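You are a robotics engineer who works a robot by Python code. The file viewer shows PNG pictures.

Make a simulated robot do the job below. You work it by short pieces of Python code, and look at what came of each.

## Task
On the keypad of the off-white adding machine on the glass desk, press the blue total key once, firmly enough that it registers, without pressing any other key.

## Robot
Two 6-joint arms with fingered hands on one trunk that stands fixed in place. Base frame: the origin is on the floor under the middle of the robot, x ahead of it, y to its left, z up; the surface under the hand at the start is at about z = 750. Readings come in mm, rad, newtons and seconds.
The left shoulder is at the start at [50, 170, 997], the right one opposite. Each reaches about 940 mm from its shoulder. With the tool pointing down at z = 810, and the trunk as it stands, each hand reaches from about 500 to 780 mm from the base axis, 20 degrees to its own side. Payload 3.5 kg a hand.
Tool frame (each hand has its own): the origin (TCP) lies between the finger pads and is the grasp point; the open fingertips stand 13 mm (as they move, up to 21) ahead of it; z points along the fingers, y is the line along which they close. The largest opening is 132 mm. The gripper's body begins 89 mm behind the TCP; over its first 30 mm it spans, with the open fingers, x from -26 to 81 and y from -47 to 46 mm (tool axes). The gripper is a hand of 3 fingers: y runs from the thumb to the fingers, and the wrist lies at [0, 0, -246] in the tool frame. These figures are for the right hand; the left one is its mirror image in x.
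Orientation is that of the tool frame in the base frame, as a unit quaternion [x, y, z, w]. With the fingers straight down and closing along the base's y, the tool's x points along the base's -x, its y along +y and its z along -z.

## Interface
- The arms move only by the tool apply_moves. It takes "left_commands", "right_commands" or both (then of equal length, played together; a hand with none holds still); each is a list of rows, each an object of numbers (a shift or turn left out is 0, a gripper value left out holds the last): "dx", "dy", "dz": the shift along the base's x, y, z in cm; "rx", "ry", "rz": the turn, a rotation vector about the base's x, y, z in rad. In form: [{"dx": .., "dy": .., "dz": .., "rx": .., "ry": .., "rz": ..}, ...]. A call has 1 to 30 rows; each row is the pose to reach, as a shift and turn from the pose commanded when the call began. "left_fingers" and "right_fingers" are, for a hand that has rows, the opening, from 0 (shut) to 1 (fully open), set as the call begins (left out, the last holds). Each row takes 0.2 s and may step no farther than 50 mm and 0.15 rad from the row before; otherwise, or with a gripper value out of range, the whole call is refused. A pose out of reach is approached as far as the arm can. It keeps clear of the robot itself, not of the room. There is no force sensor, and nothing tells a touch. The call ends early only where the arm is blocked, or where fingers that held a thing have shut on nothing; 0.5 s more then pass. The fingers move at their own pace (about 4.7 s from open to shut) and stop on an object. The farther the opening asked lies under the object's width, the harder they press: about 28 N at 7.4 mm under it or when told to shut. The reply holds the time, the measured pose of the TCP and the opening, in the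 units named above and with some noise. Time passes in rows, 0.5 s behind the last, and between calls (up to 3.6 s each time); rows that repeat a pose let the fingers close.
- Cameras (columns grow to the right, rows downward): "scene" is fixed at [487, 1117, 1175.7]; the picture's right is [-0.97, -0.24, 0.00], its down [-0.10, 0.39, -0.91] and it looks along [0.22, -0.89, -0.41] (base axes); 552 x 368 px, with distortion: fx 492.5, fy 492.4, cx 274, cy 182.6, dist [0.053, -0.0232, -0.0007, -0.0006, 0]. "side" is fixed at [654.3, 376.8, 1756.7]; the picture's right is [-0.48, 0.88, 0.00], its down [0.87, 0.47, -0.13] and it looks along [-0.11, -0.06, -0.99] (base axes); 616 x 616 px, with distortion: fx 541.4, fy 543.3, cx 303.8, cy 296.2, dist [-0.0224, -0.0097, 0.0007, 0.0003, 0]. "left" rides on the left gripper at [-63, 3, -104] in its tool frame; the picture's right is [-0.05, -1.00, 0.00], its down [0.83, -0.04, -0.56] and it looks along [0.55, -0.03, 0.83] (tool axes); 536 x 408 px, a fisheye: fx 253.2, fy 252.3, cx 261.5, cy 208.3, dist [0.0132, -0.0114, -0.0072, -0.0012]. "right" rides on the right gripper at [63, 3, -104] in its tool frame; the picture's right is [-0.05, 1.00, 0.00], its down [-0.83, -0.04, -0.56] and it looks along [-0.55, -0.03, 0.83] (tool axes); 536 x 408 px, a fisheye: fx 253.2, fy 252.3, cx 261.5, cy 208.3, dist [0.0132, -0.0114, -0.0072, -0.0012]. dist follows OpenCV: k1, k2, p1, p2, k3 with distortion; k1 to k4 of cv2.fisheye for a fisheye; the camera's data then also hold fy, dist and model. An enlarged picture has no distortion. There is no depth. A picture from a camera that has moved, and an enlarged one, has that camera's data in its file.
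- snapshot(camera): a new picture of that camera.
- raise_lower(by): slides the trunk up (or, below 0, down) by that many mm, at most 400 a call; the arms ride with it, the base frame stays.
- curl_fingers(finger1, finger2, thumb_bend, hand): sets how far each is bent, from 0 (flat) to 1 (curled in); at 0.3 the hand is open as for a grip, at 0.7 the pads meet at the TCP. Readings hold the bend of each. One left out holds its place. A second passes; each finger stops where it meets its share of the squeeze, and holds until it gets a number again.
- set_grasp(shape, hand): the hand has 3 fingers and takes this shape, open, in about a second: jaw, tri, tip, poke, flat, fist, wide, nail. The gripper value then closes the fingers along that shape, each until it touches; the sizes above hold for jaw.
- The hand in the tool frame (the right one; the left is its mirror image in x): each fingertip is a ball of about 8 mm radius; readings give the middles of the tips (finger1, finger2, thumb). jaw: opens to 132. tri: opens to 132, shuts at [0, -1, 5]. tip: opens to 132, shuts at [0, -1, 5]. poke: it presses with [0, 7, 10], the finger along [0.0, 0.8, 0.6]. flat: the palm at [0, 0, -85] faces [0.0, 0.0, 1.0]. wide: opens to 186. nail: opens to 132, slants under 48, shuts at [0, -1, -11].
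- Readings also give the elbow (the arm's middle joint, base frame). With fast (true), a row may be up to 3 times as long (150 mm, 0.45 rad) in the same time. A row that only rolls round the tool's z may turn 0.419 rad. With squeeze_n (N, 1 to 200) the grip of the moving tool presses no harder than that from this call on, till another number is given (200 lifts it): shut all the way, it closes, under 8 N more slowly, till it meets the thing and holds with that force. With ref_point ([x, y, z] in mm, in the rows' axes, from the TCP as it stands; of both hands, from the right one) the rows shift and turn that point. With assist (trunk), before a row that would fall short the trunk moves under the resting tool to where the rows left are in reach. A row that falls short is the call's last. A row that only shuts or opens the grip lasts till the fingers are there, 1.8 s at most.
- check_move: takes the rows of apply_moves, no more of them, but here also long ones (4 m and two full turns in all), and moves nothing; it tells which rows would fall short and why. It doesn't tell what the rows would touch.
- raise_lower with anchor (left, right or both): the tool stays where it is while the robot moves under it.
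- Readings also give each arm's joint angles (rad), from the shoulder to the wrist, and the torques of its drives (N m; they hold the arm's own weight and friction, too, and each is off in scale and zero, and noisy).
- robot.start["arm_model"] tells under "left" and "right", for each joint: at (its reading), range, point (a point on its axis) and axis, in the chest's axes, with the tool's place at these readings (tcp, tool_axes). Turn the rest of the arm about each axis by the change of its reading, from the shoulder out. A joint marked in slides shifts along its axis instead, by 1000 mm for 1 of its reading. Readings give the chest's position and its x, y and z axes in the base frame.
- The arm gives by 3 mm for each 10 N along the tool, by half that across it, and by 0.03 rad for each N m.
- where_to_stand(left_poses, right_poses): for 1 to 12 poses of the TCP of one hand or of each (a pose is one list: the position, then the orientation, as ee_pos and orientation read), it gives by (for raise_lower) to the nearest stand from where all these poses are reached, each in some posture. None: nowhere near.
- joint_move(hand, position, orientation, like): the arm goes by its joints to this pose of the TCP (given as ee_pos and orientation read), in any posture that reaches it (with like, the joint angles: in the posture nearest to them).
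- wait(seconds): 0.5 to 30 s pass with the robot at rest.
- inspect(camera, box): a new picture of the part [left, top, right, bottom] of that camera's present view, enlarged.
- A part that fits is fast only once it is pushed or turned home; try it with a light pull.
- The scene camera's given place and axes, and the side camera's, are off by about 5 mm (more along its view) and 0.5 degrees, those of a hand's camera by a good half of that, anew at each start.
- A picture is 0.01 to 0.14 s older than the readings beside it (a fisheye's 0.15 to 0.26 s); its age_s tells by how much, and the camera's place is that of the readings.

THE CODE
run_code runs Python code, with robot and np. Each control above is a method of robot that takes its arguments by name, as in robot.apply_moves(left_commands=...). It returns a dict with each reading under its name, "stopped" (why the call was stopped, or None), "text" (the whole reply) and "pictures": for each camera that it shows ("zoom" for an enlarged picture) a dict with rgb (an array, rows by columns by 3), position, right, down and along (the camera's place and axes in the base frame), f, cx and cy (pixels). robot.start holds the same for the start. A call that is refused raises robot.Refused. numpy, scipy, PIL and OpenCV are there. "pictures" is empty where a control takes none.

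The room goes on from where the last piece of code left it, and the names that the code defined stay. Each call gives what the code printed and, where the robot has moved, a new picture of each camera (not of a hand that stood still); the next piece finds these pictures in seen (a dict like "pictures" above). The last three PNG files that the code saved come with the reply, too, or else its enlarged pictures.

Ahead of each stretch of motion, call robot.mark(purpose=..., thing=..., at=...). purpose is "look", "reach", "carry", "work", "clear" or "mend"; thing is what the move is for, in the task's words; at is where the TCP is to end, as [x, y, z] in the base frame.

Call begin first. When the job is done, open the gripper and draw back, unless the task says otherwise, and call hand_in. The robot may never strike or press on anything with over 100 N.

Request:
begin()

```text
The code runs in /workdir/runs/start0.
time_s: 0.0
left_ee_pos: [407.2, 532.1, 954.1]
left_orientation: [0.0, 1.0, 0.0, 0.0]
left_opening: 131.8
left_shape: jaw
left_bend: [0.3, 0.3, 0.3]
left_fingertips: [[-11.1, 74.0, 5.5], [11.6, 73.6, 4.9], [0.2, -75.4, 4.2]]
left_joint angles: [0.789, 1.944, 0.0, 0.126, 0.0, -1.944, 0.782]
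left_joint torques: [-0.26, 8.1, 0.3, 9.35, 0.07, 0.11, 0.01]
left_elbow: [344.2, 463.4, 1161.2]
right_ee_pos: [669.2, 3.9, 1015.7]
right_orientation: [0.0, 1.0, 0.0, 0.0]
right_opening: 131.9
right_shape: jaw
right_bend: [0.3, 0.3, 0.3]
right_fingertips: [[12.1, 74.4, 5.3], [-12.1, 74.0, 4.9], [-0.3, -75.1, 4.0]]
right_joint angles: [-0.272, 1.957, 0.0, 0.274, 0.0, -1.957, -1.299]
right_joint torques: [-1.2, 15.46, -0.3, 11.57, 0.18, -0.38, 0.01]
right_elbow: [581.1, -22.5, 1218.4]
trunk travel left (down, up): [-482.0, 228.0]
chest position: [-0.0, 0.0, 1001.5]
chest axes: [[1.0, 0.0, -0.0001], [0.0, 1.0, -0.0006], [0.0001, 0.0006, 1.0]]
at 0 s; pictures: scene, right, left, side
```

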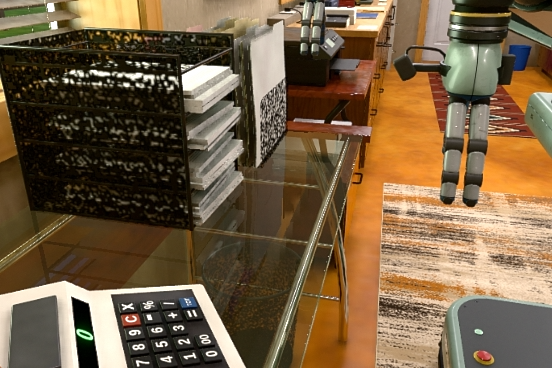

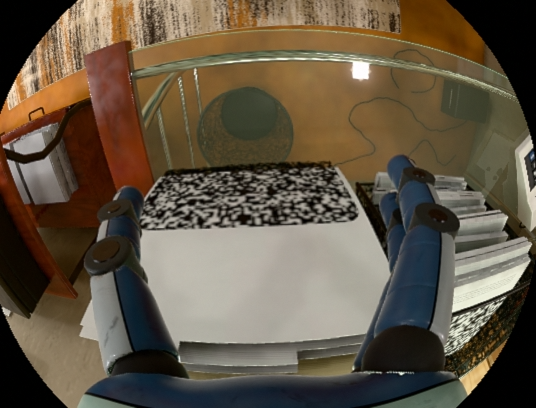

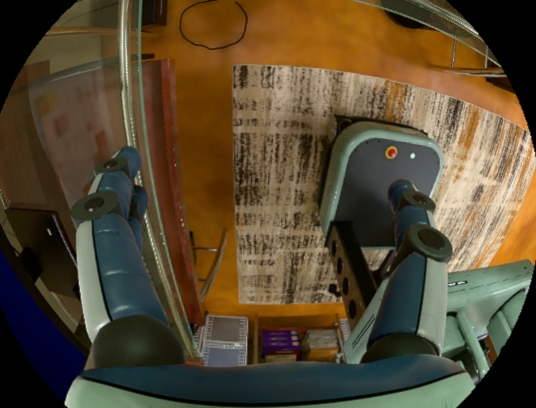

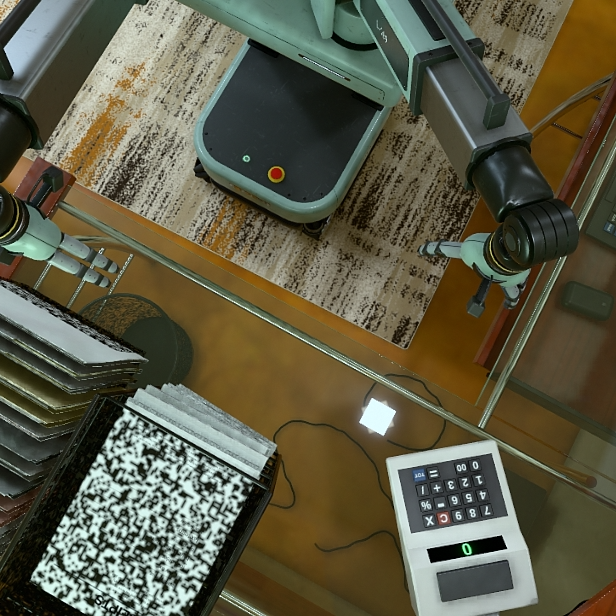

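```python
from PIL import Image
a=robot.inspect(camera="side",box=[395,435,515,555])
b=robot.inspect(camera="scene",box=[105,270,245,368])
za=a['pictures']['zoom']; zb=b['pictures']['zoom']
for z in (za,zb):
    print({k:(v if k!='rgb' else v.shape) for k,v in z.items()})
Image.fromarray(za['rgb']).save('za.png');Image.fromarray(zb['rgb']).save('zb.png')
print(robot.start['arm_model'])
print(robot.start.keys())
for k,p in robot.start['pictures'].items(): print(k,{kk:(v if kk!='rgb' else v.shape) for kk,v in p.items()})
```

```text
{'position': array([ 654.3,  376.8, 1756.7]), 'right': array([-0.4789,  0.8779,  0.    ]), 'down': array([ 0.8704,  0.4748, -0.1302]), 'along': array([-0.1143, -0.0623, -0.9915]), 'f': 2738.8, 'cx': -462.1, 'cy': -700.4, 'age_s': 0.126, 'rgb': (616, 616, 3)}
{'position': array([ 487. , 1117. , 1175.7]), 'right': array([-0.9699, -0.2434,  0.    ]), 'down': array([-0.0991,  0.3949, -0.9134]), 'along': array([ 0.2223, -0.8859, -0.4072]), 'f': 1881.1, 'cx': 651.1, 'cy': -331.5, 'age_s': 0.081, 'rgb': (372, 552, 3)}
{'left': {'at': [0.78837, 1.94412, 0.00017, 0.12601, -0.00017, -1.94395, 0.78243], 'range': [[-1.8675, 1.8675], [0.66323, 2.40855], [0.0, 0.0], [0.0, 0.27925], [-2.86234, 2.86234], [-2.00713, 2.00713], [-3.00197, 3.00197]], 'point': [[49.9, 169.5, -134.2], [49.9, 169.4, -4.2], [246.8, 367.4, 105.4], [342.6, 463.8, 158.7], [342.6, 463.8, 158.7], [408.3, 529.8, 195.2], [408.3, 529.8, 130.2]], 'axis': [[-0.0001, -0.0006, 1.0], [0.7092, -0.705, -0.0004], [0.0, 0.0, 0.0], [0.6564, 0.6601, 0.3652], [-0.6564, -0.6601, -0.3652], [0.7093, -0.705, -0.0006], [-0.0001, -0.001, 1.0]], 'slides': [False, False, False, True, False, False, False], 'tcp': [408.3, 530.0, -51.1], 'tool_axes': [[-1.0, -0.0001, -0.0001], [-0.0001, 1.0, 0.001], [0.0001, 0.001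, -1.0]]}, 'right': {'at': [-0.27227, 1.95582, 0.0, 0.27367, 0.0, -1.95582, -1.29852], 'range': [[-1.8675, 1.8675], [0.66323, 2.40855], [0.0, 0.0], [0.0, 0.27925], [-2.86234, 2.86234], [-2.00713, 2.00713], [-3.00197, 3.00197]], 'point': [[49.9, -170.5, -134.4], [49.9, -170.6, -4.4], [317.7, -95.9, 108.4], [579.8, -22.8, 218.7], [579.8, -22.8, 218.7], [669.0, 2.1, 256.3], [669.0, 2.1, 191.3]], 'axis': [[0.0001, 0.0006, -1.0], [0.2689, -0.9632, -0.0006], [0.0, 0.0, 0.0], [0.8926, 0.249, 0.3758], [0.8926, 0.249, 0.3758], [0.2689, -0.9632, -0.0005], [0.0001, 0.0006, -1.0]], 'slides': [False, False, False, True, False, False, False], 'tcp': [669.1, 2.2, 9.9], 'tool_axes': [[-1.0, 0.0, -0.0001], [0.0, 1.0, 0.0006], [0.0001, 0.0006, -1.0]]}}
dict_keys(['stopped', 'text', 'time_s', 'left_ee_pos', 'left_orientation', 'left_opening', 'left_shape', 'left_bend', 'left_fingertips', 'left_joint angles', 'left_joint torques', 'left_elbow', 'right_ee_pos', 'right_orientation', 'right_opening', 'right_shape', 'right_bend', 'right_fingertips', 'right_joint angles', 'right_joint torques', 'right_elbow', 'trunk travel left (down, up)', 'chest position', 'chest axes', 'pictures', 'arm_model'])
scene {'position': array([ 487. , 1117. , 1175.7]), 'right': array([-0.9699, -0.2434,  0.    ]), 'down': array([-0.0991,  0.3949, -0.9134]), 'along': array([ 0.2223, -0.8859, -0.4072]), 'f': 492.5, 'cx': 274.0, 'cy': 182.6, 'fy': 492.4, 'dist': array([ 0.053 , -0.0232, -0.0007, -0.0006,  0.    ]), 'model': 'radial', 'age_s': 0.081, 'rgb': (368, 552, 3)}
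right {'position': array([ 607.1,    7.5, 1120. ]), 'right': array([0.0515, 0.9986, 0.    ]), 'down': array([ 0.8307, -0.0428,  0.5551]), 'along': array([ 0.5544, -0.0286, -0.8318]), 'f': 253.2, 'cx': 261.5, 'cy': 208.3, 'fy': 252.3, 'dist': array([ 0.0132, -0.0114, -0.0072, -0.0012]), 'model': 'fisheye', 'age_s': 0.201, 'rgb': (408, 536, 3)}
left {'position': array([ 472.3,  534.9, 1058.4]), 'right': array([ 5.260e-02, -9.986e-01,  6.000e-04]), 'down': array([-0.831 , -0.0435,  0.5546]), 'along': array([-0.5538, -0.0297, -0.8321]), 'f': 253.2, 'cx': 261.5, 'cy': 208.3, 'fy': 252.3, 'dist': array([ 0.0132, -0.0114, -0.0072, -0.0012]), 'model': 'fisheye', 'age_s': 0.203, 'rgb': (408, 536, 3)}
side {'position': array([ 654.3,  376.8, 1756.7]), 'right': array([-0.4789,  0.8779,  0.    ]), 'down': array([ 0.8704,  0.4748, -0.1302]), 'along': array([-0.1143, -0.0623, -0.9915]), 'f': 541.4, 'cx': 303.8, 'cy': 296.2, 'fy': 543.3, 'dist': array([-0.0224, -0.0097,  0.0007,  0.0003,  0.    ]), 'model': 'radial', 'age_s': 0.126, 'rgb': (616, 616, 3)}
at 0 s; pictures: za.png, zb.png
```

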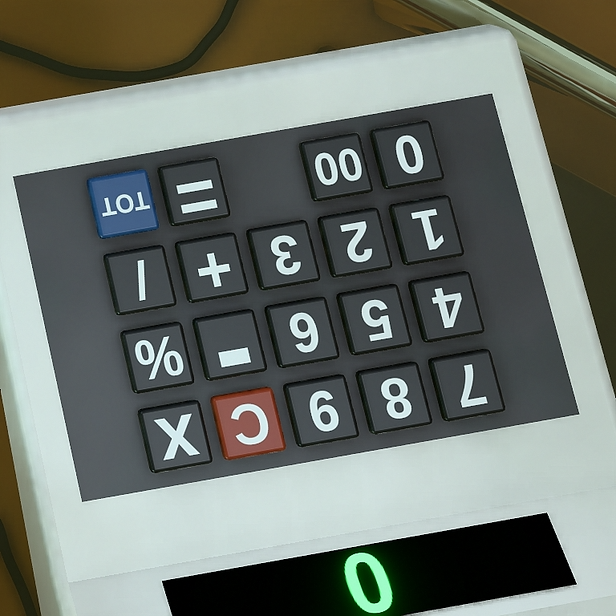

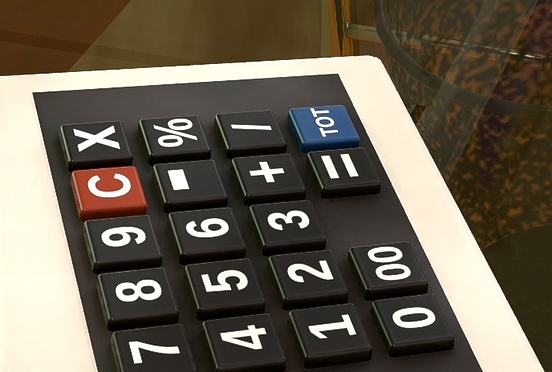

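```python
import cv2
def ray(p,uv):
    u,v=uv
    if 'dist' in p and p.get('model') is not None:
        K=np.array([[p['f'],0,p['cx']],[0,p.get('fy',p['f']),p['cy']],[0,0,1]])
        pt=np.array([[[u,v]]],float)
        if p['model']=='fisheye': x,y=cv2.fisheye.undistortPoints(pt,K,np.array(p['dist']))[0,0]
        else: x,y=cv2.undistortPoints(pt,K,np.array(p['dist']))[0,0]
    else:
        x=(u-p['cx'])/p['f']; y=(v-p['cy'])/p.get('fy',p['f'])
    d=x*np.array(p['right'])+y*np.array(p['down'])+np.array(p['along'])
    return np.array(p['position'],float),d/np.linalg.norm(d)
def tri(rays):
    A=np.zeros((3,3));b=np.zeros(3)
    for o,d in rays:
        M=np.eye(3)-np.outer(d,d);A+=M;b+=M@o
    X=np.linalg.solve(A,b)
    return X,[np.linalg.norm(np.cross(X-o,d)) for o,d in rays]
def proj(p,X):
    v=np.array(X,float)-p['position']
    c=np.array([v@p['right'],v@p['down'],v@p['along']])
    if 'dist' in p and p.get('model') is not None:
        K=np.array([[p['f'],0,p['cx']],[0,p.get('fy',p['f']),p['cy']],[0,0,1]])
        if p['model']=='fisheye': return cv2.fisheye.projectPoints(c.reshape(1,1,3),np.zeros(3),np.zeros(3),K,np.array(p['dist']))[0].ravel()
        return cv2.projectPoints(c.reshape(1,1,3),np.zeros(3),np.zeros(3),K,np.array(p['dist']))[0].ravel()
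    return np.array([p['cx']+p['f']*c[0]/c[2],p['cy']+p.get('fy',p['f'])*c[1]/c[2]])
S={'T':(124,203),'=':(196,191),'00':(338,167),'0':(408,154),'X':(177,437),'C':(250,425),'9':(323,411),'8':(397,398),'7':(470,385),'/':(141,280),'+':(213,268),'3':(285,255),'2':(357,242),'1':(428,229),'%':(159,358),'-':(231,345),'6':(304,332),'5':(376,319),'4':(449,306)}
C={'T':(322,122),'=':(341,166),'00':(389,263),'0':(414,318),'X':(96,137),'C':(107,185),'9':(120,237),'8':(135,291),'7':(150,351),'/':(250,127),'+':(266,171),'3':(286,220),'2':(307,272),'1':(330,328),'%':(174,132),'-':(189,178),'6':(205,228),'5':(223,281),'4':(242,339)}
P={}
for k in S:
    X,e=tri([ray(za,S[k]),ray(zb,C[k])]);P[k]=X;print(k,X.round(1),np.round(e,1))
A=np.array(list(P.values()));c=A.mean(0);u,s,vt=np.linalg.svd(A-c);print(vt[2],s)
a=robot.inspect(camera="side",box=[340,380,570,610]); zc=a['pictures']['zoom']
Image.fromarray(zc['rgb']).save('zc.png')
a=robot.inspect(camera="scene",box=[0,200,276,368]); zd=a['pictures']['zoom']
Image.fromarray(zd['rgb']).save('zd.png')
a=robot.inspect(camera="side",box=[400,170,600,370]); ze=a['pictures']['zoom']
Image.fromarray(ze['rgb']).save('ze.png')
```

```text
T [720.4 643.5 778.5] [0.4 0.4]
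= [705.1 663.5 778.8] [0.3 0.3]
00 [673.8 702.7 779. ] [0.9 0.9]
0 [658.3 722.1 778.6] [0.8 0.8]
X [777.8 688.6 795.7] [1. 1.]
C [762.8 708.5 795.5] [0.9 0.9]
9 [747.3 728.3 795.1] [0.6 0.6]
8 [731.7 748.2 795.5] [0.5 0.5]
7 [716.4 768.  795.3] [0.3 0.3]
/ [739.6 658.5 784.1] [0.8 0.8]
+ [724.4 678.3 784.6] [0.5 0.5]
3 [708.8 698.  784.4] [0.6 0.6]
2 [693.2 717.8 784.4] [0.6 0.6]
1 [677.6 737.3 784.3] [0.6 0.6]
% [758.8 673.6 789.9] [0.9 0.9]
- [743.4 693.2 789.9] [0.8 0.8]
6 [727.9 713.1 789.8] [0.6 0.6]
5 [712.5 732.7 789.9] [0.5 0.5]
4 [696.9 752.6 789.9] [0.4 0.4]
[ 0.17387163  0.13626493 -0.9752951 ] [158.67000728 119.4579671    0.7276917 ]
at 0 s; pictures: zc.png, zd.png, ze.png
```

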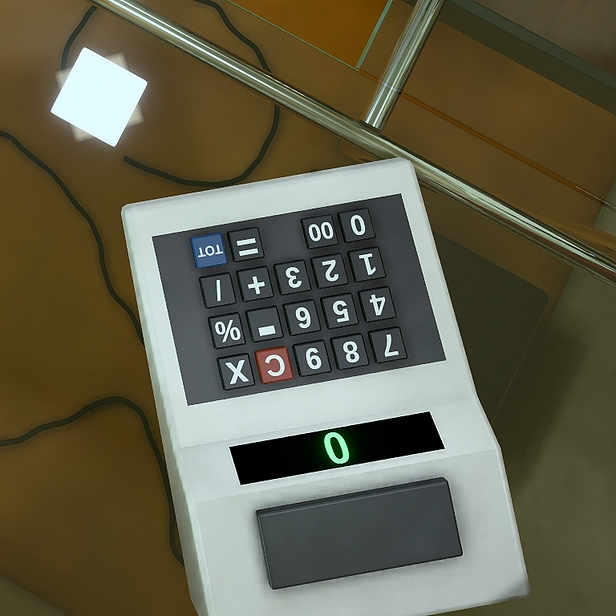

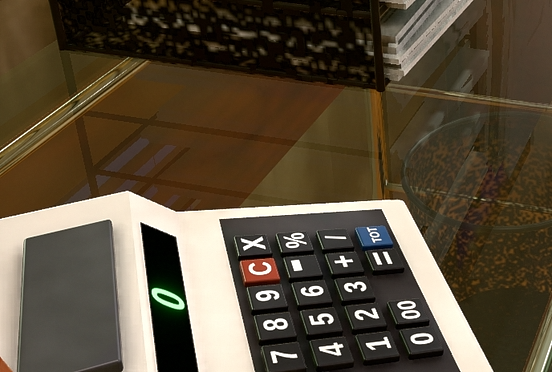

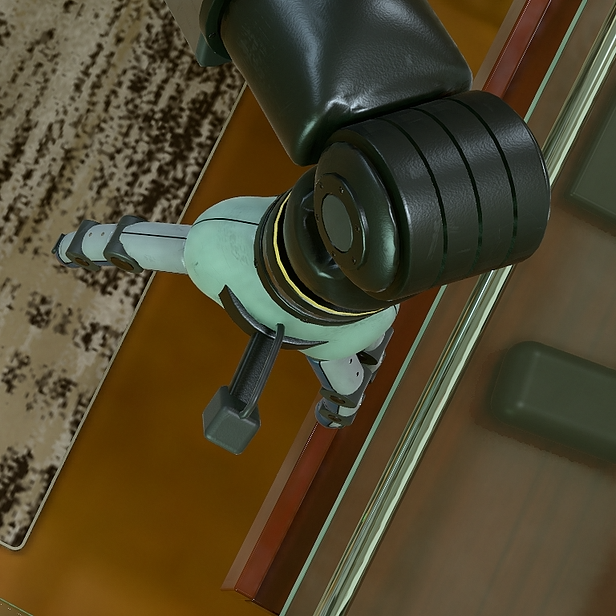

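```python
robot.mark(purpose="reach",thing="blue total key",at=[712,637,825])
r=robot.set_grasp(shape="poke",hand="left")
print(r['text'])
a=robot.inspect(camera="scene",box=[370,20,552,220]); z1=a['pictures']['zoom']
Image.fromarray(z1['rgb']).save('z1.png')
a=robot.inspect(camera="side",box=[400,180,560,340]); z2=a['pictures']['zoom']
Image.fromarray(z2['rgb']).save('z2.png')
print(a['text'])
```

```text
time_s: 1.6
left_ee_pos: [407.5, 531.7, 953.8]
left_orientation: [0.0, 1.0, 0.0, 0.0]
left_opening: 0.1
left_shape: poke
left_bend: [0.73, 0.73, 1.0]
left_fingertips: [[-11.9, 14.5, -18.9], [11.7, 14.7, -19.7], [-0.4, 26.8, -14.9]]
left_joint angles: [0.787, 1.944, 0.0, 0.126, 0.0, -1.944, 0.784]
left_joint torques: [-0.09, 8.43, 0.53, 9.01, 0.02, 0.14, 0.02]
left_elbow: [344.2, 463.4, 1161.2]
right_ee_pos: [669.5, 3.5, 1015.6]
right_orientation: [0.0, 1.0, -0.001, 0.0]
right_opening: 131.9
right_shape: jaw
right_bend: [0.3, 0.3, 0.3]
right_fingertips: [[12.1, 74.4, 5.3], [-12.1, 74.0, 4.9], [-0.3, -75.1, 4.0]]
right_joint angles: [-0.272, 1.955, 0.0, 0.274, 0.0, -1.957, -1.299]
right_joint torques: [-1.17, 15.47, -0.26, 11.29, 0.16, -0.33, 0.02]
right_elbow: [581.1, -22.5, 1218.4]
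trunk travel left (down, up): [-482.0, 228.0]
chest position: [-0.0, 0.0, 1001.5]
chest axes: [[1.0, 0.0, -0.0001], [0.0, 1.0, -0.0006], [0.0001, 0.0006, 1.0]]
3.81 times; it has an f, cx and cy of its own
at 2 s; pictures: scene, left, side, z1.png, z2.png
```

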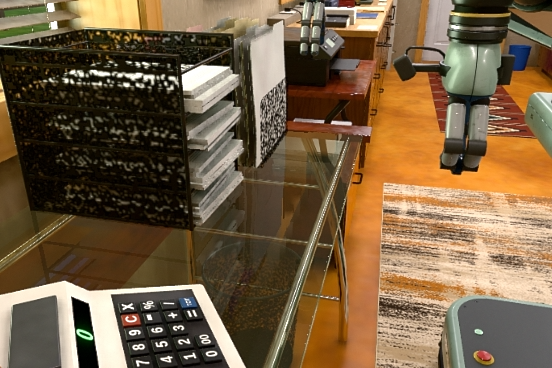

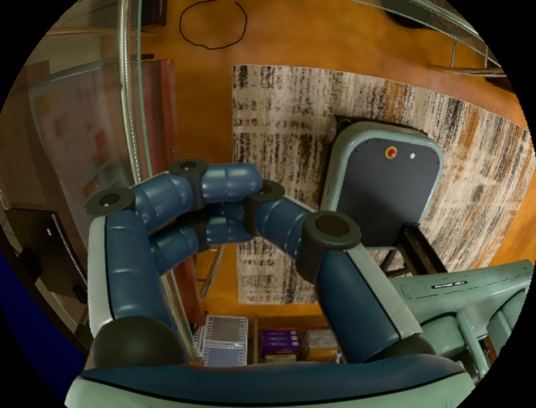

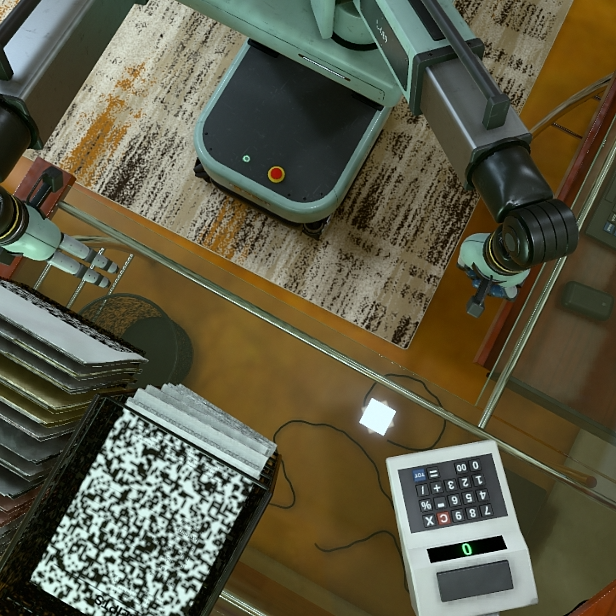

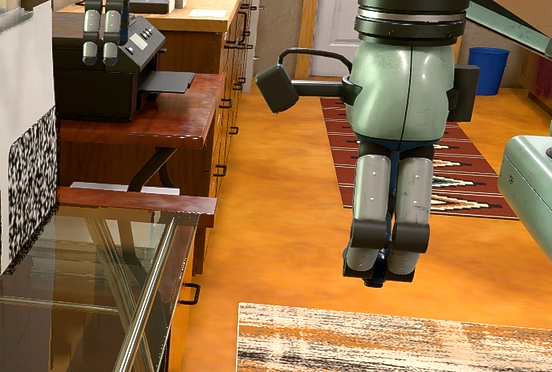

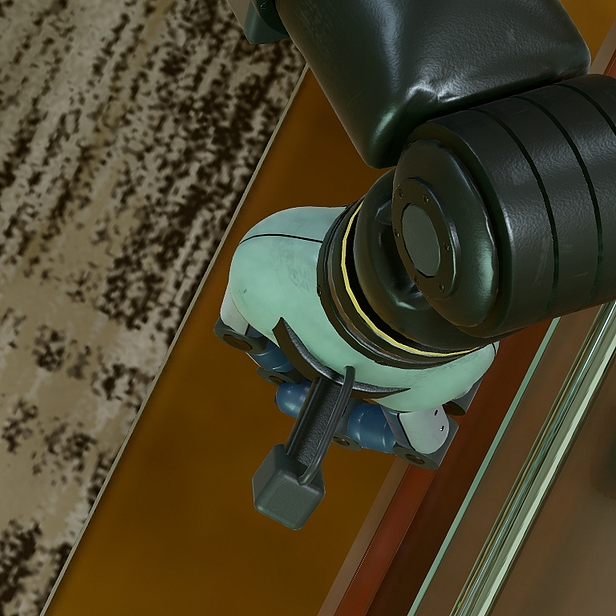

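```python
s=robot.snapshot(camera="left"); print(s['text'])
a=robot.inspect(camera="left",box=[70,110,390,330]); z1=a['pictures']['zoom']
Image.fromarray(z1['rgb']).save('z1.png')
a=robot.inspect(camera="scene",box=[415,110,515,185]); z2=a['pictures']['zoom']
Image.fromarray(z2['rgb']).save('z2.png')
print(a.keys())
```

```text
taken
dict_keys(['stopped', 'text', '4.98 times; it has an f, cx and cy of its own', 'pictures'])
at 2 s; pictures: z1.png, z2.png
```

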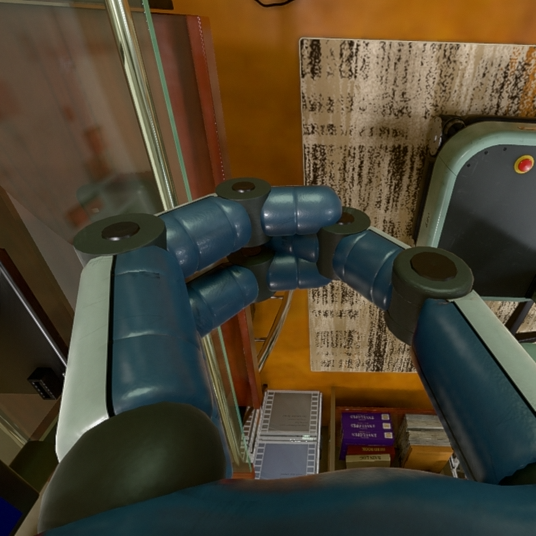

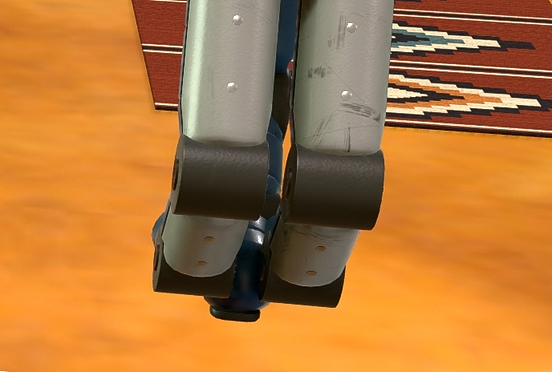

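```python
from scipy.spatial.transform import Rotation as R
r=robot.wait(seconds=0.5); print(r['text'])
Rt=R.from_quat(r['left_orientation']).as_matrix(); pt=np.array(r['left_ee_pos'])
for t in list(r['left_fingertips'])+[[0,0.6,5.2],[0,7,10]]:
    X=pt+Rt@np.array(t); print(t,proj(z1,X).round(),proj(z2,X).round())
```

```text
time_s: 2.1
left_ee_pos: [407.5, 531.7, 953.8]
left_orientation: [0.0, 1.0, 0.0, 0.0]
left_opening: 0.1
left_shape: poke
left_bend: [0.73, 0.73, 1.0]
left_fingertips: [[-12.3, 16.0, -21.3], [11.8, 15.6, -21.4], [-0.3, 26.3, -19.0]]
left_joint angles: [0.787, 1.944, 0.0, 0.126, 0.0, -1.944, 0.784]
left_joint torques: [-0.17, 8.25, 0.37, 9.54, 0.08, 0.11, 0.0]
left_elbow: [344.2, 463.4, 1161.2]
right_ee_pos: [669.5, 3.5, 1015.6]
right_orientation: [0.0, 1.0, -0.001, 0.0]
right_opening: 131.9
right_shape: jaw
right_bend: [0.3, 0.3, 0.3]
right_fingertips: [[12.1, 74.4, 5.3], [-12.1, 74.0, 4.9], [-0.3, -75.1, 4.0]]
right_joint angles: [-0.272, 1.955, 0.0, 0.274, 0.0, -1.957, -1.299]
right_joint torques: [-1.19, 15.5, -0.3, 11.33, 0.18, -0.37, 0.01]
right_elbow: [581.1, -22.5, 1218.4]
trunk travel left (down, up): [-482.0, 228.0]
chest position: [-0.0, 0.0, 1001.5]
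chest axes: [[1.0, 0.0, -0.0001], [0.0, 1.0, -0.0006], [0.0001, 0.0006, 1.0]]
[-12.3, 16.0, -21.3] [287. 234.] [207. 210.]
[11.8, 15.6, -21.4] [291. 294.] [317. 218.]
[-0.3, 26.3, -19.0] [259. 260.] [264. 239.]
[0, 0.6, 5.2] [337. 227.] [240. 295.]
[0, 7, 10] [321. 220.] [240. 324.]
at 2 s; pictures: scene, side
```

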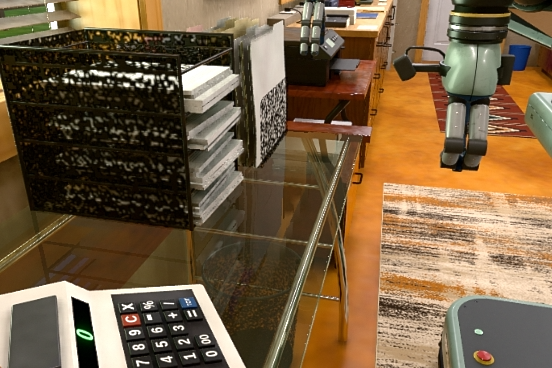

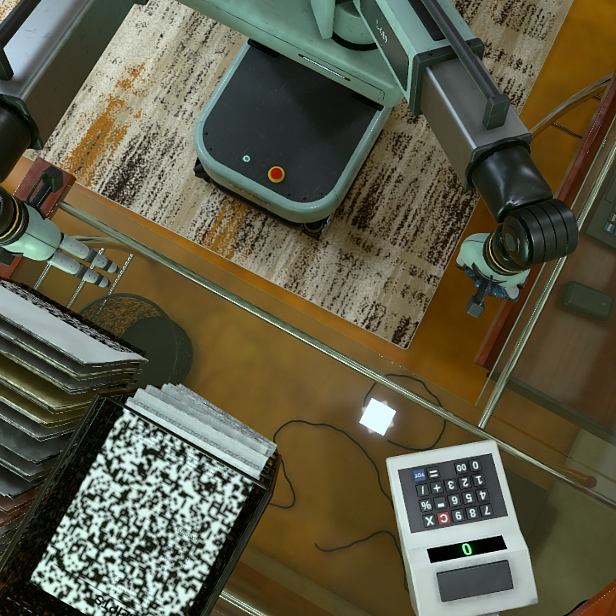

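```python
a=robot.inspect(camera="left",box=[70,110,390,330]); z1=a['pictures']['zoom']
Image.fromarray(z1['rgb']).save('z1.png')
a=robot.inspect(camera="scene",box=[415,110,515,185]); z2=a['pictures']['zoom']
Image.fromarray(z2['rgb']).save('z2.png')
a=robot.inspect(camera="side",box=[440,220,545,325]); z3=a['pictures']['zoom']
Image.fromarray(z3['rgb']).save('z3.png')
for t in list(r['left_fingertips'])+[[0,0.6,5.2],[0,7,10]]:
    X=pt+Rt@np.array(t); print(t,proj(z1,X).round(),proj(z2,X).round(),proj(z3,X).round())
```

```text
[-12.3, 16.0, -21.3] [287. 234.] [207. 210.] [251. 362.]
[11.8, 15.6, -21.4] [291. 294.] [317. 218.] [291. 278.]
[-0.3, 26.3, -19.0] [259. 260.] [264. 239.] [305. 342.]
[0, 0.6, 5.2] [337. 227.] [240. 295.] [185. 309.]
[0, 7, 10] [321. 220.] [240. 324.] [201. 324.]
at 2 s; pictures: z1.png, z2.png, z3.png
```

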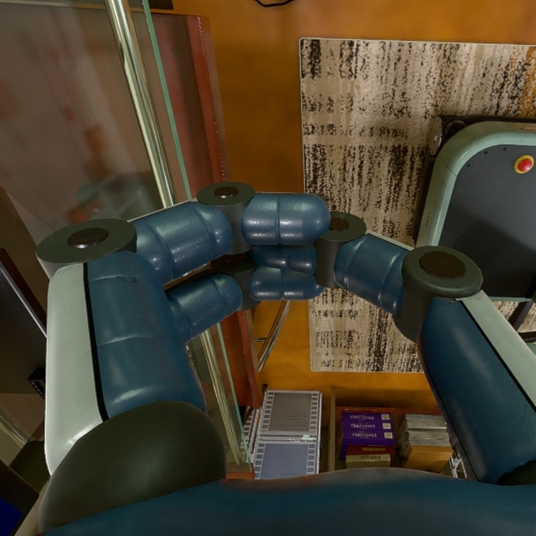

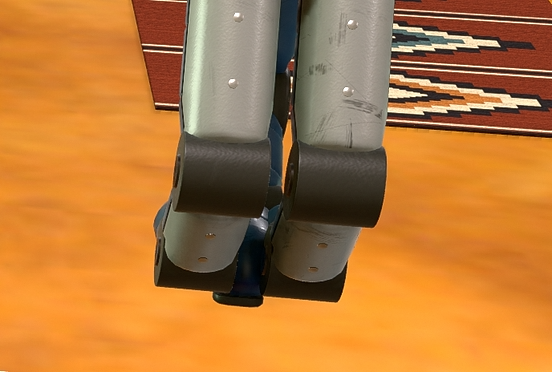

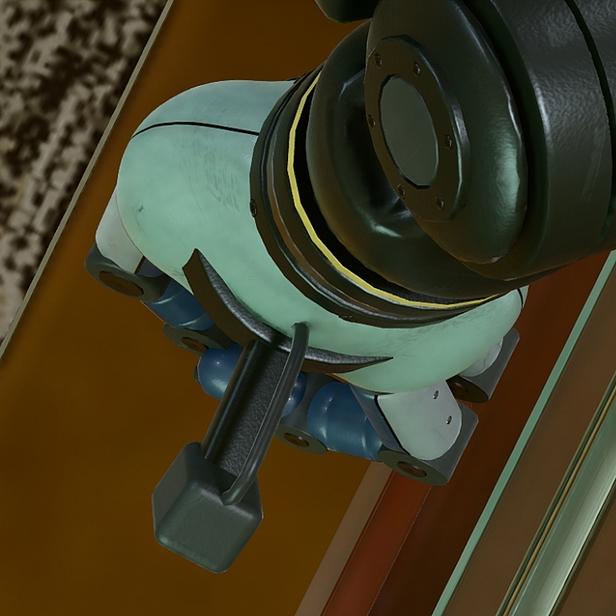

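```python
st=robot.start
R0=R.from_quat(st['left_orientation']).as_matrix(); p0=np.array(st['left_ee_pos'])
def crop(p,box,pts,sc,name):
    im=cv2.resize(p['rgb'][box[1]:box[3],box[0]:box[2]],None,fx=sc,fy=sc,interpolation=cv2.INTER_CUBIC).copy()
    for X in pts:
        uv=(proj(p,X)-np.array(box[:2])+0.5)*sc-0.5
        cv2.drawMarker(im,(int(round(uv[0])),int(round(uv[1]))),(255,0,0),cv2.MARKER_CROSS,12,1)
    Image.fromarray(im).save(name)
pts=[p0+R0@np.array(t) for t in st['left_fingertips']]
crop(st['pictures']['left'],[50,120,470,400],pts,3,'c1.png')
crop(st['pictures']['scene'],[420,90,510,220],pts,6,'c2.png')
crop(st['pictures']['side'],[405,220,545,325],pts,7,'c3.png')
```

```text
at 2 s; pictures: c1.png, c2.png, c3.png
```

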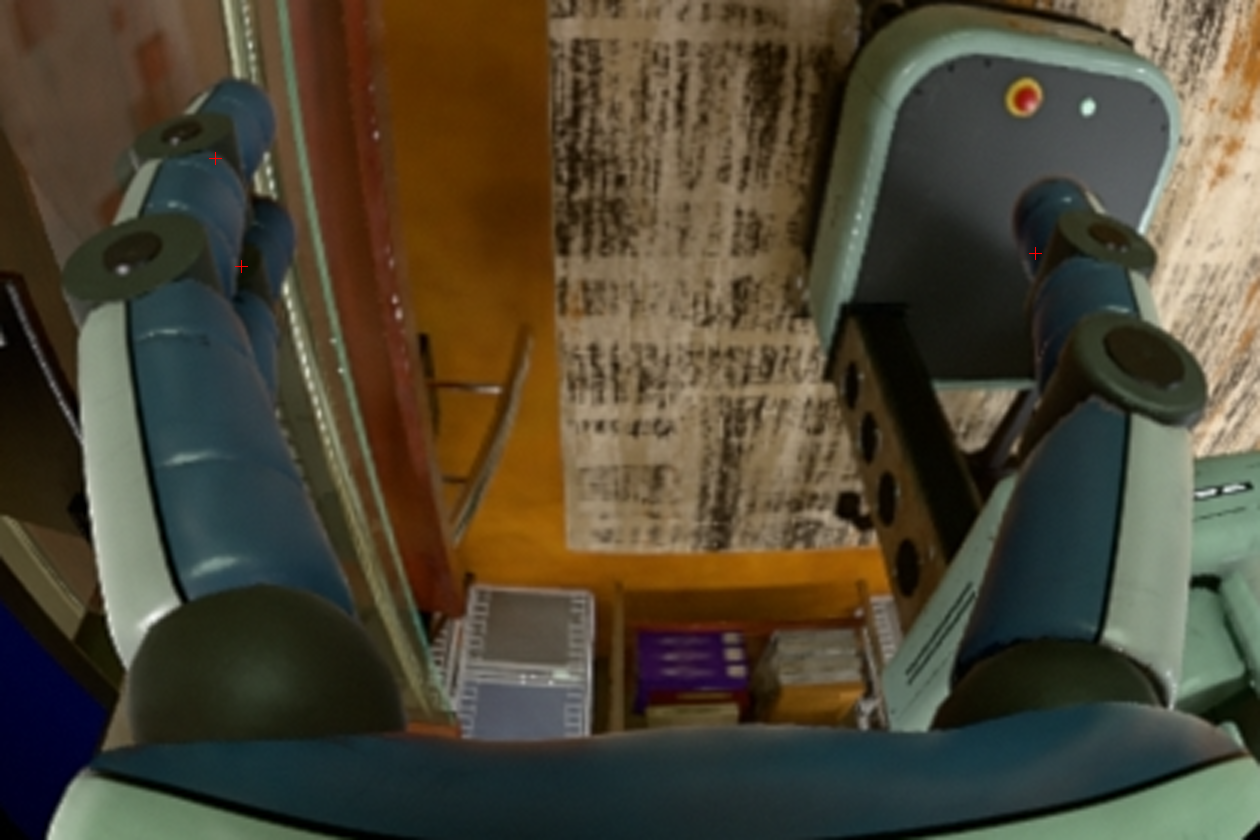

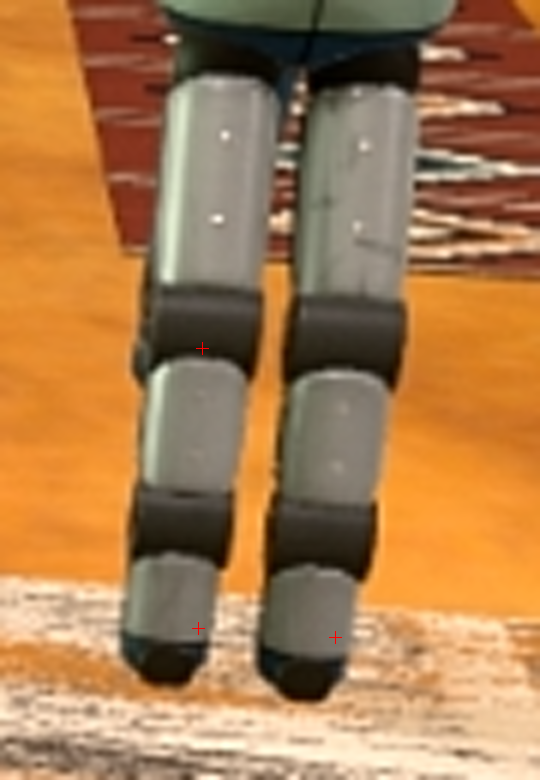

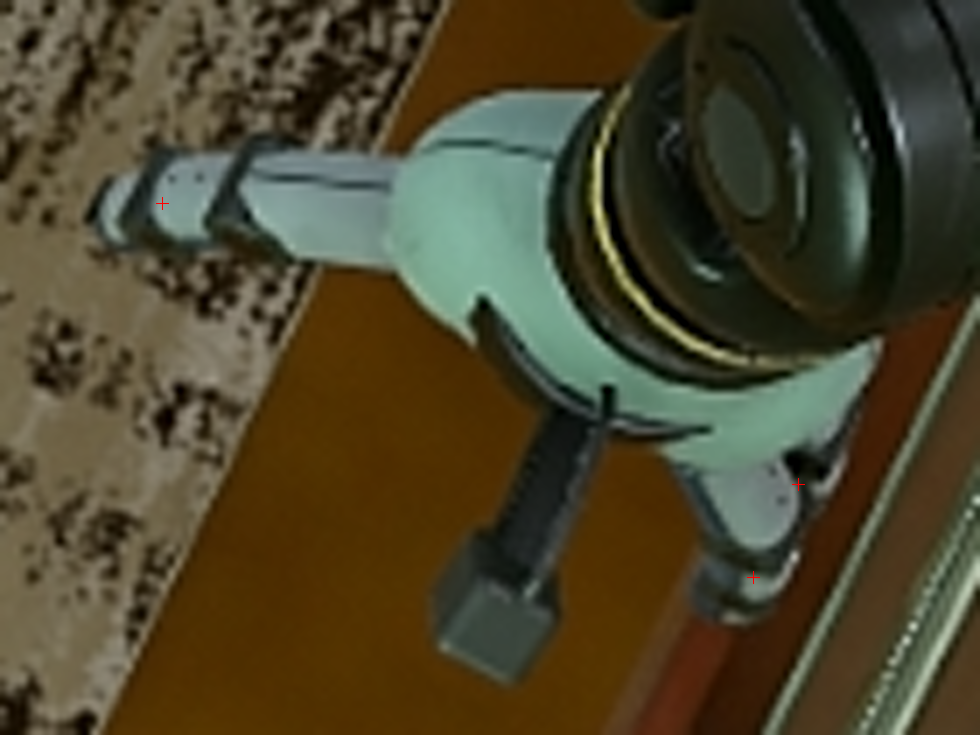

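```python
r=robot.curl_fingers(thumb_bend=0.42,hand="left"); print(r['text'])
```

```text
time_s: 3.7
left_ee_pos: [407.5, 531.7, 953.8]
left_orientation: [0.0, 1.0, -0.001, 0.0]
left_opening: 0.1
left_shape: fingers
left_bend: [0.75, 0.75, 1.0]
left_fingertips: [[-12.6, 14.2, -22.1], [12.2, 14.1, -21.5], [0.3, 22.6, -22.1]]
left_joint angles: [0.787, 1.944, 0.0, 0.126, 0.0, -1.944, 0.784]
left_joint torques: [-0.27, 8.19, 0.15, 8.89, 0.05, 0.07, 0.01]
left_elbow: [344.2, 463.4, 1161.2]
right_ee_pos: [669.5, 3.5, 1015.6]
right_orientation: [0.0, 1.0, -0.001, 0.0]
right_opening: 131.9
right_shape: jaw
right_bend: [0.3, 0.3, 0.3]
right_fingertips: [[12.1, 74.4, 5.3], [-12.1, 74.0, 4.9], [-0.3, -75.1, 4.0]]
right_joint angles: [-0.272, 1.955, 0.0, 0.274, 0.0, -1.957, -1.299]
right_joint torques: [-1.23, 15.54, -0.26, 11.35, 0.18, -0.35, 0.02]
right_elbow: [581.1, -22.5, 1218.4]
trunk travel left (down, up): [-482.0, 228.0]
chest position: [-0.0, 0.0, 1001.5]
chest axes: [[1.0, 0.0, -0.0001], [0.0, 1.0, -0.0006], [0.0001, 0.0006, 1.0]]
at 4 s; pictures: scene, side
```

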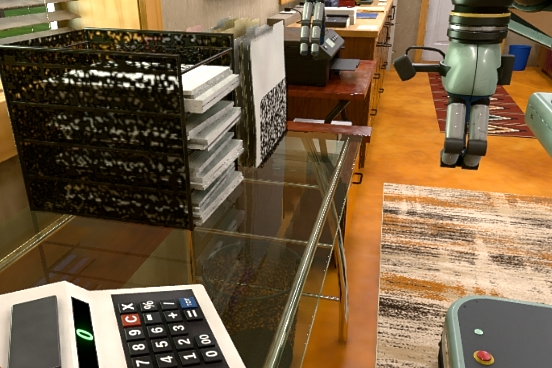

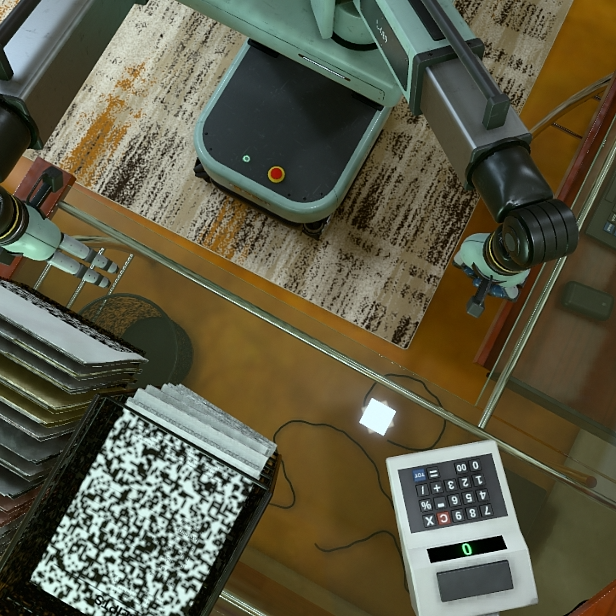

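```python
a=robot.inspect(camera="left",box=[130,130,350,290]); z1=a['pictures']['zoom']
Image.fromarray(z1['rgb']).save('z1.png')
a=robot.inspect(camera="scene",box=[415,110,515,185]); z2=a['pictures']['zoom']
Image.fromarray(z2['rgb']).save('z2.png')
```

```text
at 4 s; pictures: z1.png, z2.png
```

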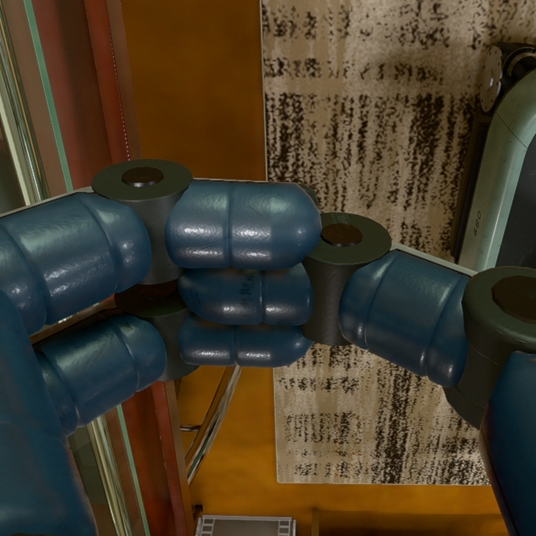

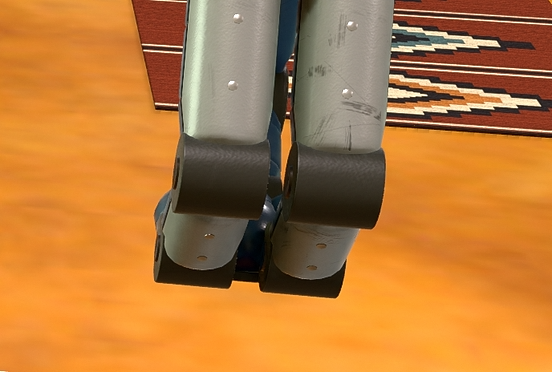

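```python
robot.mark(purpose="mend",thing="left thumb caught between the fingers",at=[407,532,954])
r=robot.curl_fingers(finger1=0.25,finger2=0.25,thumb_bend=0.42,hand="left"); print(r['text'])
a=robot.snapshot(camera="left"); z1=a['pictures']['left']
Image.fromarray(z1['rgb']).save('z1.png')
```

```text
time_s: 5.2
left_ee_pos: [407.5, 531.7, 953.7]
left_orientation: [0.0, 1.0, -0.001, 0.0]
left_opening: 30.3
left_shape: fingers
left_bend: [0.59, 0.59, 0.39]
left_fingertips: [[-11.7, 29.5, -4.8], [12.3, 29.6, -4.2], [0.0, -13.5, 3.0]]
left_joint angles: [0.787, 1.944, 0.0, 0.126, 0.0, -1.944, 0.784]
left_joint torques: [-0.14, 8.18, 0.12, 9.23, 0.03, 0.05, 0.01]
left_elbow: [344.2, 463.4, 1161.2]
right_ee_pos: [669.5, 3.5, 1015.6]
right_orientation: [0.0, 1.0, -0.001, 0.0]
right_opening: 131.9
right_shape: jaw
right_bend: [0.3, 0.3, 0.3]
right_fingertips: [[12.1, 74.4, 5.3], [-12.1, 74.0, 4.9], [-0.3, -75.1, 4.0]]
right_joint angles: [-0.272, 1.955, 0.0, 0.274, 0.0, -1.957, -1.299]
right_joint torques: [-1.15, 15.43, -0.33, 11.37, 0.17, -0.36, 0.02]
right_elbow: [581.1, -22.5, 1218.4]
trunk travel left (down, up): [-482.0, 228.0]
chest position: [-0.0, 0.0, 1001.5]
chest axes: [[1.0, 0.0, -0.0001], [0.0, 1.0, -0.0006], [0.0001, 0.0006, 1.0]]
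at 5 s; pictures: scene, left, side, z1.png
```

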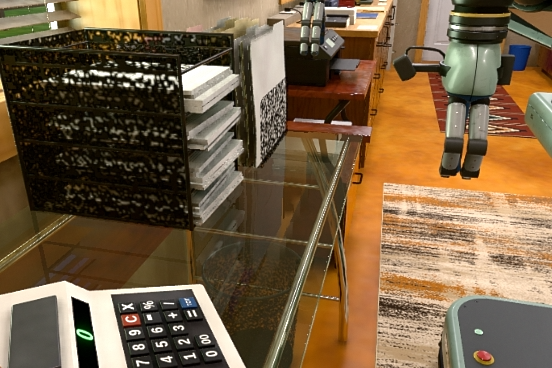

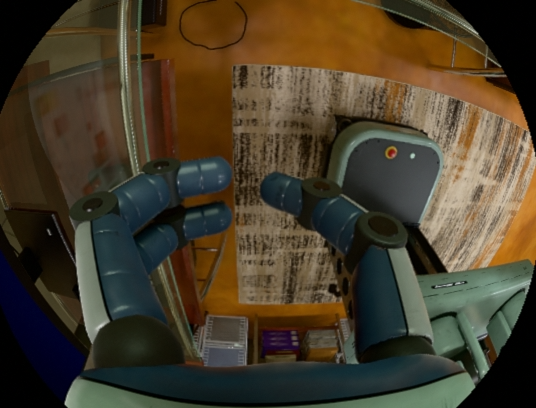

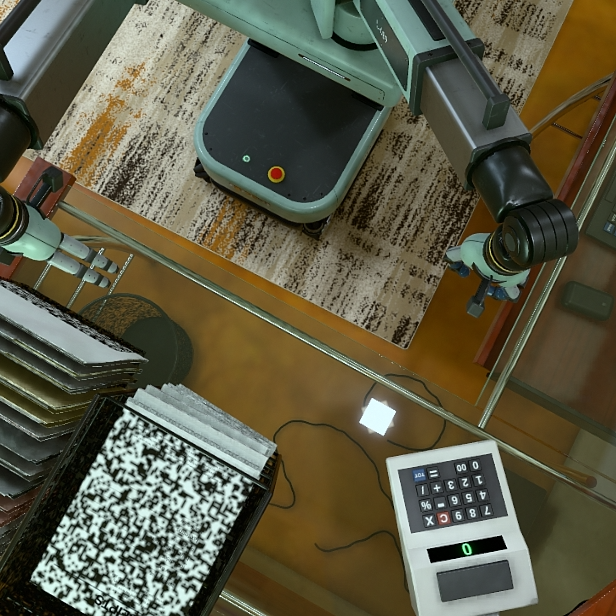

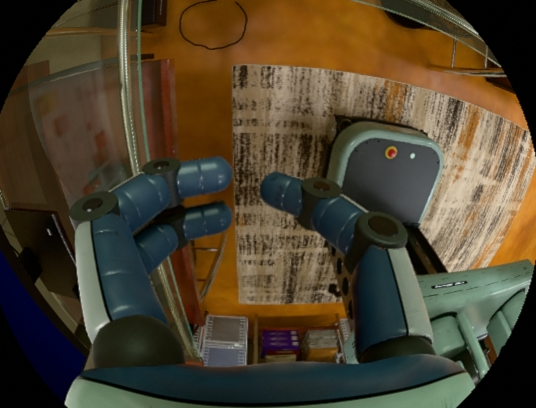

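```python
r=robot.wait(seconds=1.0)
for k in ['time_s','left_opening','left_shape','left_bend','left_fingertips']: print(k,r[k])
a=robot.snapshot(camera="left"); z1=a['pictures']['left']
Image.fromarray(z1['rgb']).save('z1.png')
```

```text
time_s 6.2
left_opening 91.3
left_shape fingers
left_bend [0.45, 0.45, 0.44]
left_fingertips [[-11.8, 50.3, 3.7], [12.2, 49.5, 3.8], [0.1, -54.7, 3.3]]
at 6 s; pictures: scene, left, side, z1.png
```

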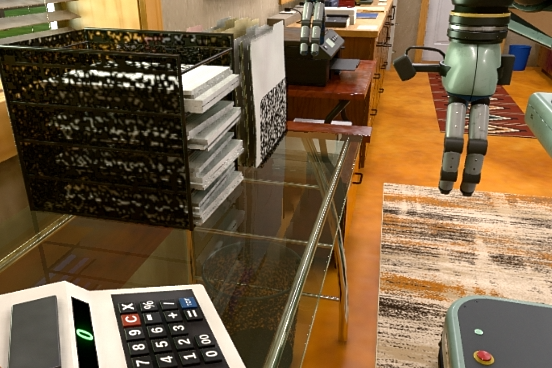

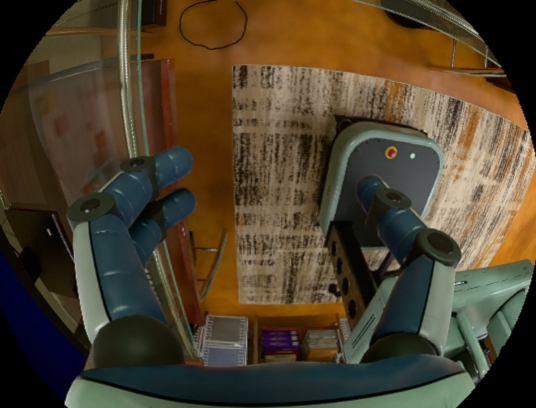

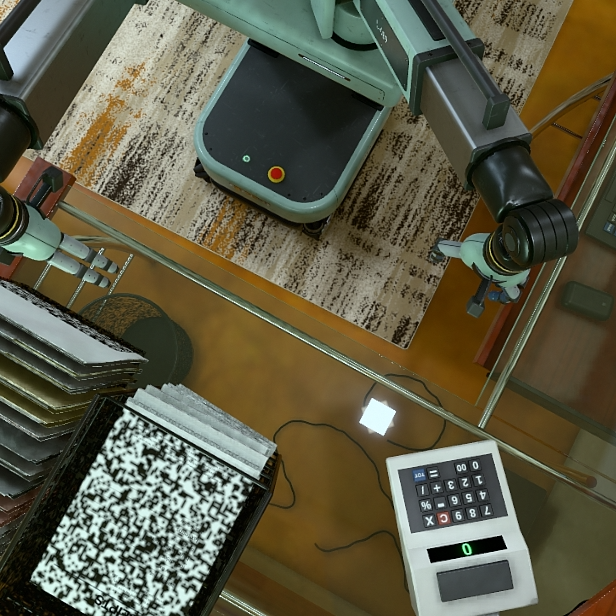

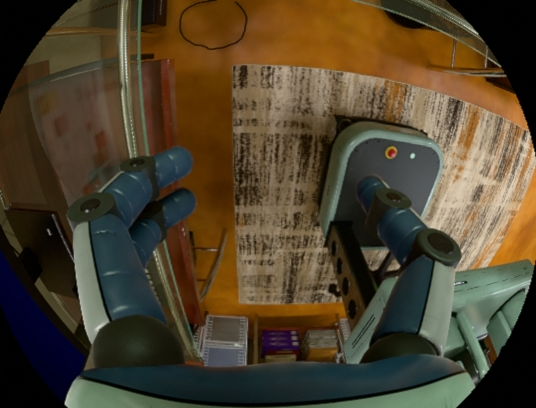

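```python
ds=np.array([-5.7,1.3])*za['f']/541.4; dc=np.array([-5.5,2.5])*zb['f']/492.5
K0,e=tri([ray(za,np.array(S['T'])-ds),ray(zb,np.array(C['T'])-dc)]);print(K0,e)
n=-vt[2]; n=n*np.sign(n[2])
rad=np.array([K0[0]-50,K0[1]-170,0]);rad/=np.linalg.norm(rad)
ax=np.cross([0,0,-1],rad)
tilt=np.radians(41)
Rs=R.from_quat([0,1,0,0]); rv=ax*tilt
Rg=(R.from_rotvec(rv)*Rs); M=Rg.as_matrix()
print('press dir in tool',M.T@-n)
tip=np.array([0,-57,4.])
hover=K0+n*(8+40)-M@tip; press=K0+n*(8-8)-M@tip
print(hover,press)
for f in ([-12,82,2],[12,82,2]): print('finger over pad plane at touch',(M@(np.array(f)-tip))@n, K0+M@(np.array(f)-tip))
pcur=np.array(r['left_ee_pos'])
def row(d,rv): return dict(dx=float(d[0]/10),dy=float(d[1]/10),dz=float(d[2]/10),rx=float(rv[0]),ry=float(rv[1]),rz=float(rv[2]))
N=15; rows=[]
ctrl=hover+n*60-rad*30
for i in range(1,N+1):
    t=i/N; s=t*t*(3-2*t)
    p=(1-s)**2*pcur+2*s*(1-s)*ctrl+s*s*hover
    rows.append(row(p-pcur,rv*s))
pp=np.array([[0,0,0]]+[[q['dx'],q['dy'],q['dz']] for q in rows])*10
print(np.linalg.norm(np.diff(pp,axis=0),axis=1).round())
print(robot.check_move(left_commands=rows+[row(press-pcur,rv),row(press+rad*10-pcur,rv)])['text'])
```

```text
[711.78984504 648.15595948 787.64160095] [np.float64(1.8234452167670487), np.float64(1.8234452167669453)]
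press dir in tool [ 0.38865716 -0.27017299  0.88088147]
[694.67976026 692.28290513 859.37515492] [703.02559854 698.82362191 812.56099032]
finger over pad plane at touch 43.979694738625824 [704.60708424 773.29604388 848.93896814]
finger over pad plane at touch 34.65192301018142 [684.47491461 776.09062611 836.17628596]
[ 7. 20. 30. 36. 40. 40. 38. 34. 29. 24. 18. 14.  9.  6.  2.]
every row is in reach
left fingertips at the last pose, as now bent (base frame): [[718.0, 750.0, 835.0], [698.0, 752.0, 822.0], [721.0, 655.0, 788.0]]
at 6 s; pictures: scene, side
```

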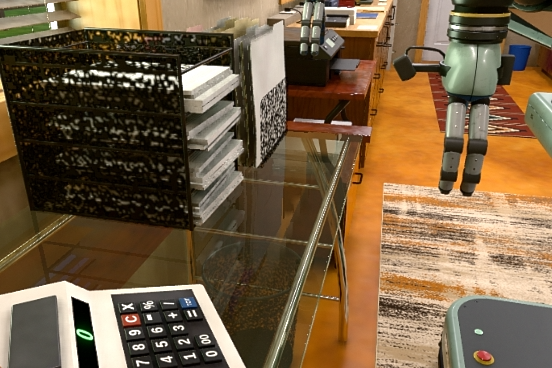

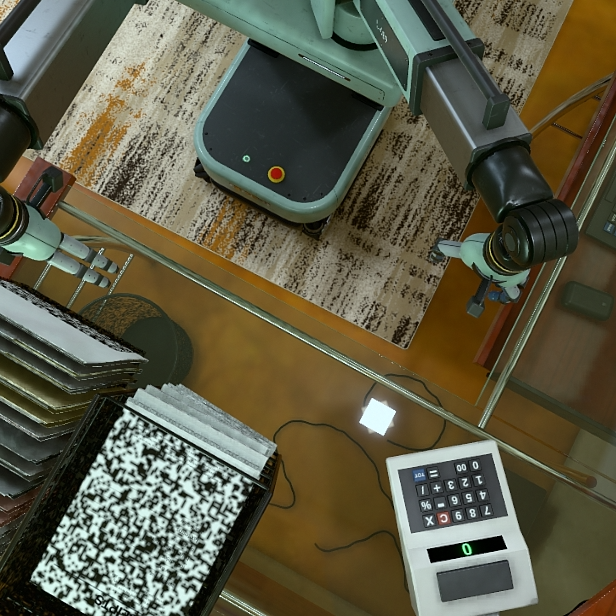

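```python
robot.mark(purpose="reach",thing="blue total key",at=[float(v) for v in hover.round()])
r=robot.apply_moves(left_commands=rows); print(r['text'])
def state(r):
    M=R.from_quat(r['left_orientation']).as_matrix(); p=np.array(r['left_ee_pos'])
    return p,M,[p+M@np.array(t) for t in r['left_fingertips']]
p1,M1,tips1=state(r); print(tips1)
def zoom(cam,X,w,h,name,base=None):
    base=base or robot.snapshot(camera=cam)['pictures'][cam]
    u,v=proj(base,X); H,W=base['rgb'].shape[:2]
    l=int(np.clip(u-w/2,0,W-w)); t=int(np.clip(v-h/2,0,H-h))
    z=robot.inspect(camera=cam,box=[l,t,l+w,t+h])['pictures']['zoom']
    Image.fromarray(z['rgb']).save(name); return z
mid=(tips1[2]+K0)/2
h_sc=zoom('scene',mid,135,90,'h_sc.png'); h_si=zoom('side',mid,103,103,'h_si.png'); h_l=zoom('left',mid,180,180,'h_l.png')
for z in (h_sc,h_si,h_l): print(proj(z,tips1[2]).round(1),proj(z,K0).round(1),z['f'])
```

```text
time_s: 9.7
left_ee_pos: [695.9, 691.1, 857.9]
left_orientation: [0.0, 0.937, 0.205, 0.284]
left_opening: 116.9
left_shape: fingers
left_bend: [0.26, 0.26, 0.39]
left_fingertips: [[-12.1, 79.5, 2.5], [12.0, 79.3, 3.4], [0.4, -52.9, 3.1]]
left_joint angles: [0.693, 1.635, 0.0, 0.25, 0.054, -0.922, 0.86]
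left_joint torques: [0.32, 10.84, 0.03, 1.82, 0.18, 0.91, -0.08]
left_elbow: [487.0, 531.9, 1034.3]
right_ee_pos: [669.7, 3.6, 1015.5]
right_orientation: [0.0, 1.0, -0.001, 0.0]
right_opening: 131.9
right_shape: jaw
right_bend: [0.3, 0.3, 0.3]
right_fingertips: [[12.1, 74.4, 5.3], [-12.1, 74.0, 4.9], [-0.3, -75.1, 4.0]]
right_joint angles: [-0.272, 1.955, 0.0, 0.274, 0.0, -1.957, -1.299]
right_joint torques: [-1.21, 15.59, -0.29, 11.56, 0.15, -0.36, 0.01]
right_elbow: [581.1, -22.5, 1218.4]
left joints allow a turn about the tool's z of: [3.84, -2.094]
trunk travel left (down, up): [-482.0, 228.0]
chest position: [0.2, 0.1, 1001.5]
chest axes: [[1.0, 0.0, -0.0003], [0.0, 1.0, -0.0007], [0.0003, 0.0007, 1.0]]
[array([698.12810153, 763.4741578 , 892.9703129 ]), array([678.41515155, 766.44086644, 879.39613731]), array([703.36895558, 643.88005596, 835.03798811])]
[288.7 118.7] [267.6 252.5] 2024.7
[330.5 310.2] [292.4 312.5] 3208.3
[220.9 293.3] [202.7 274.7] 554.5
at 10 s; pictures: scene, left, side, h_sc.png, h_si.png, h_l.png
```

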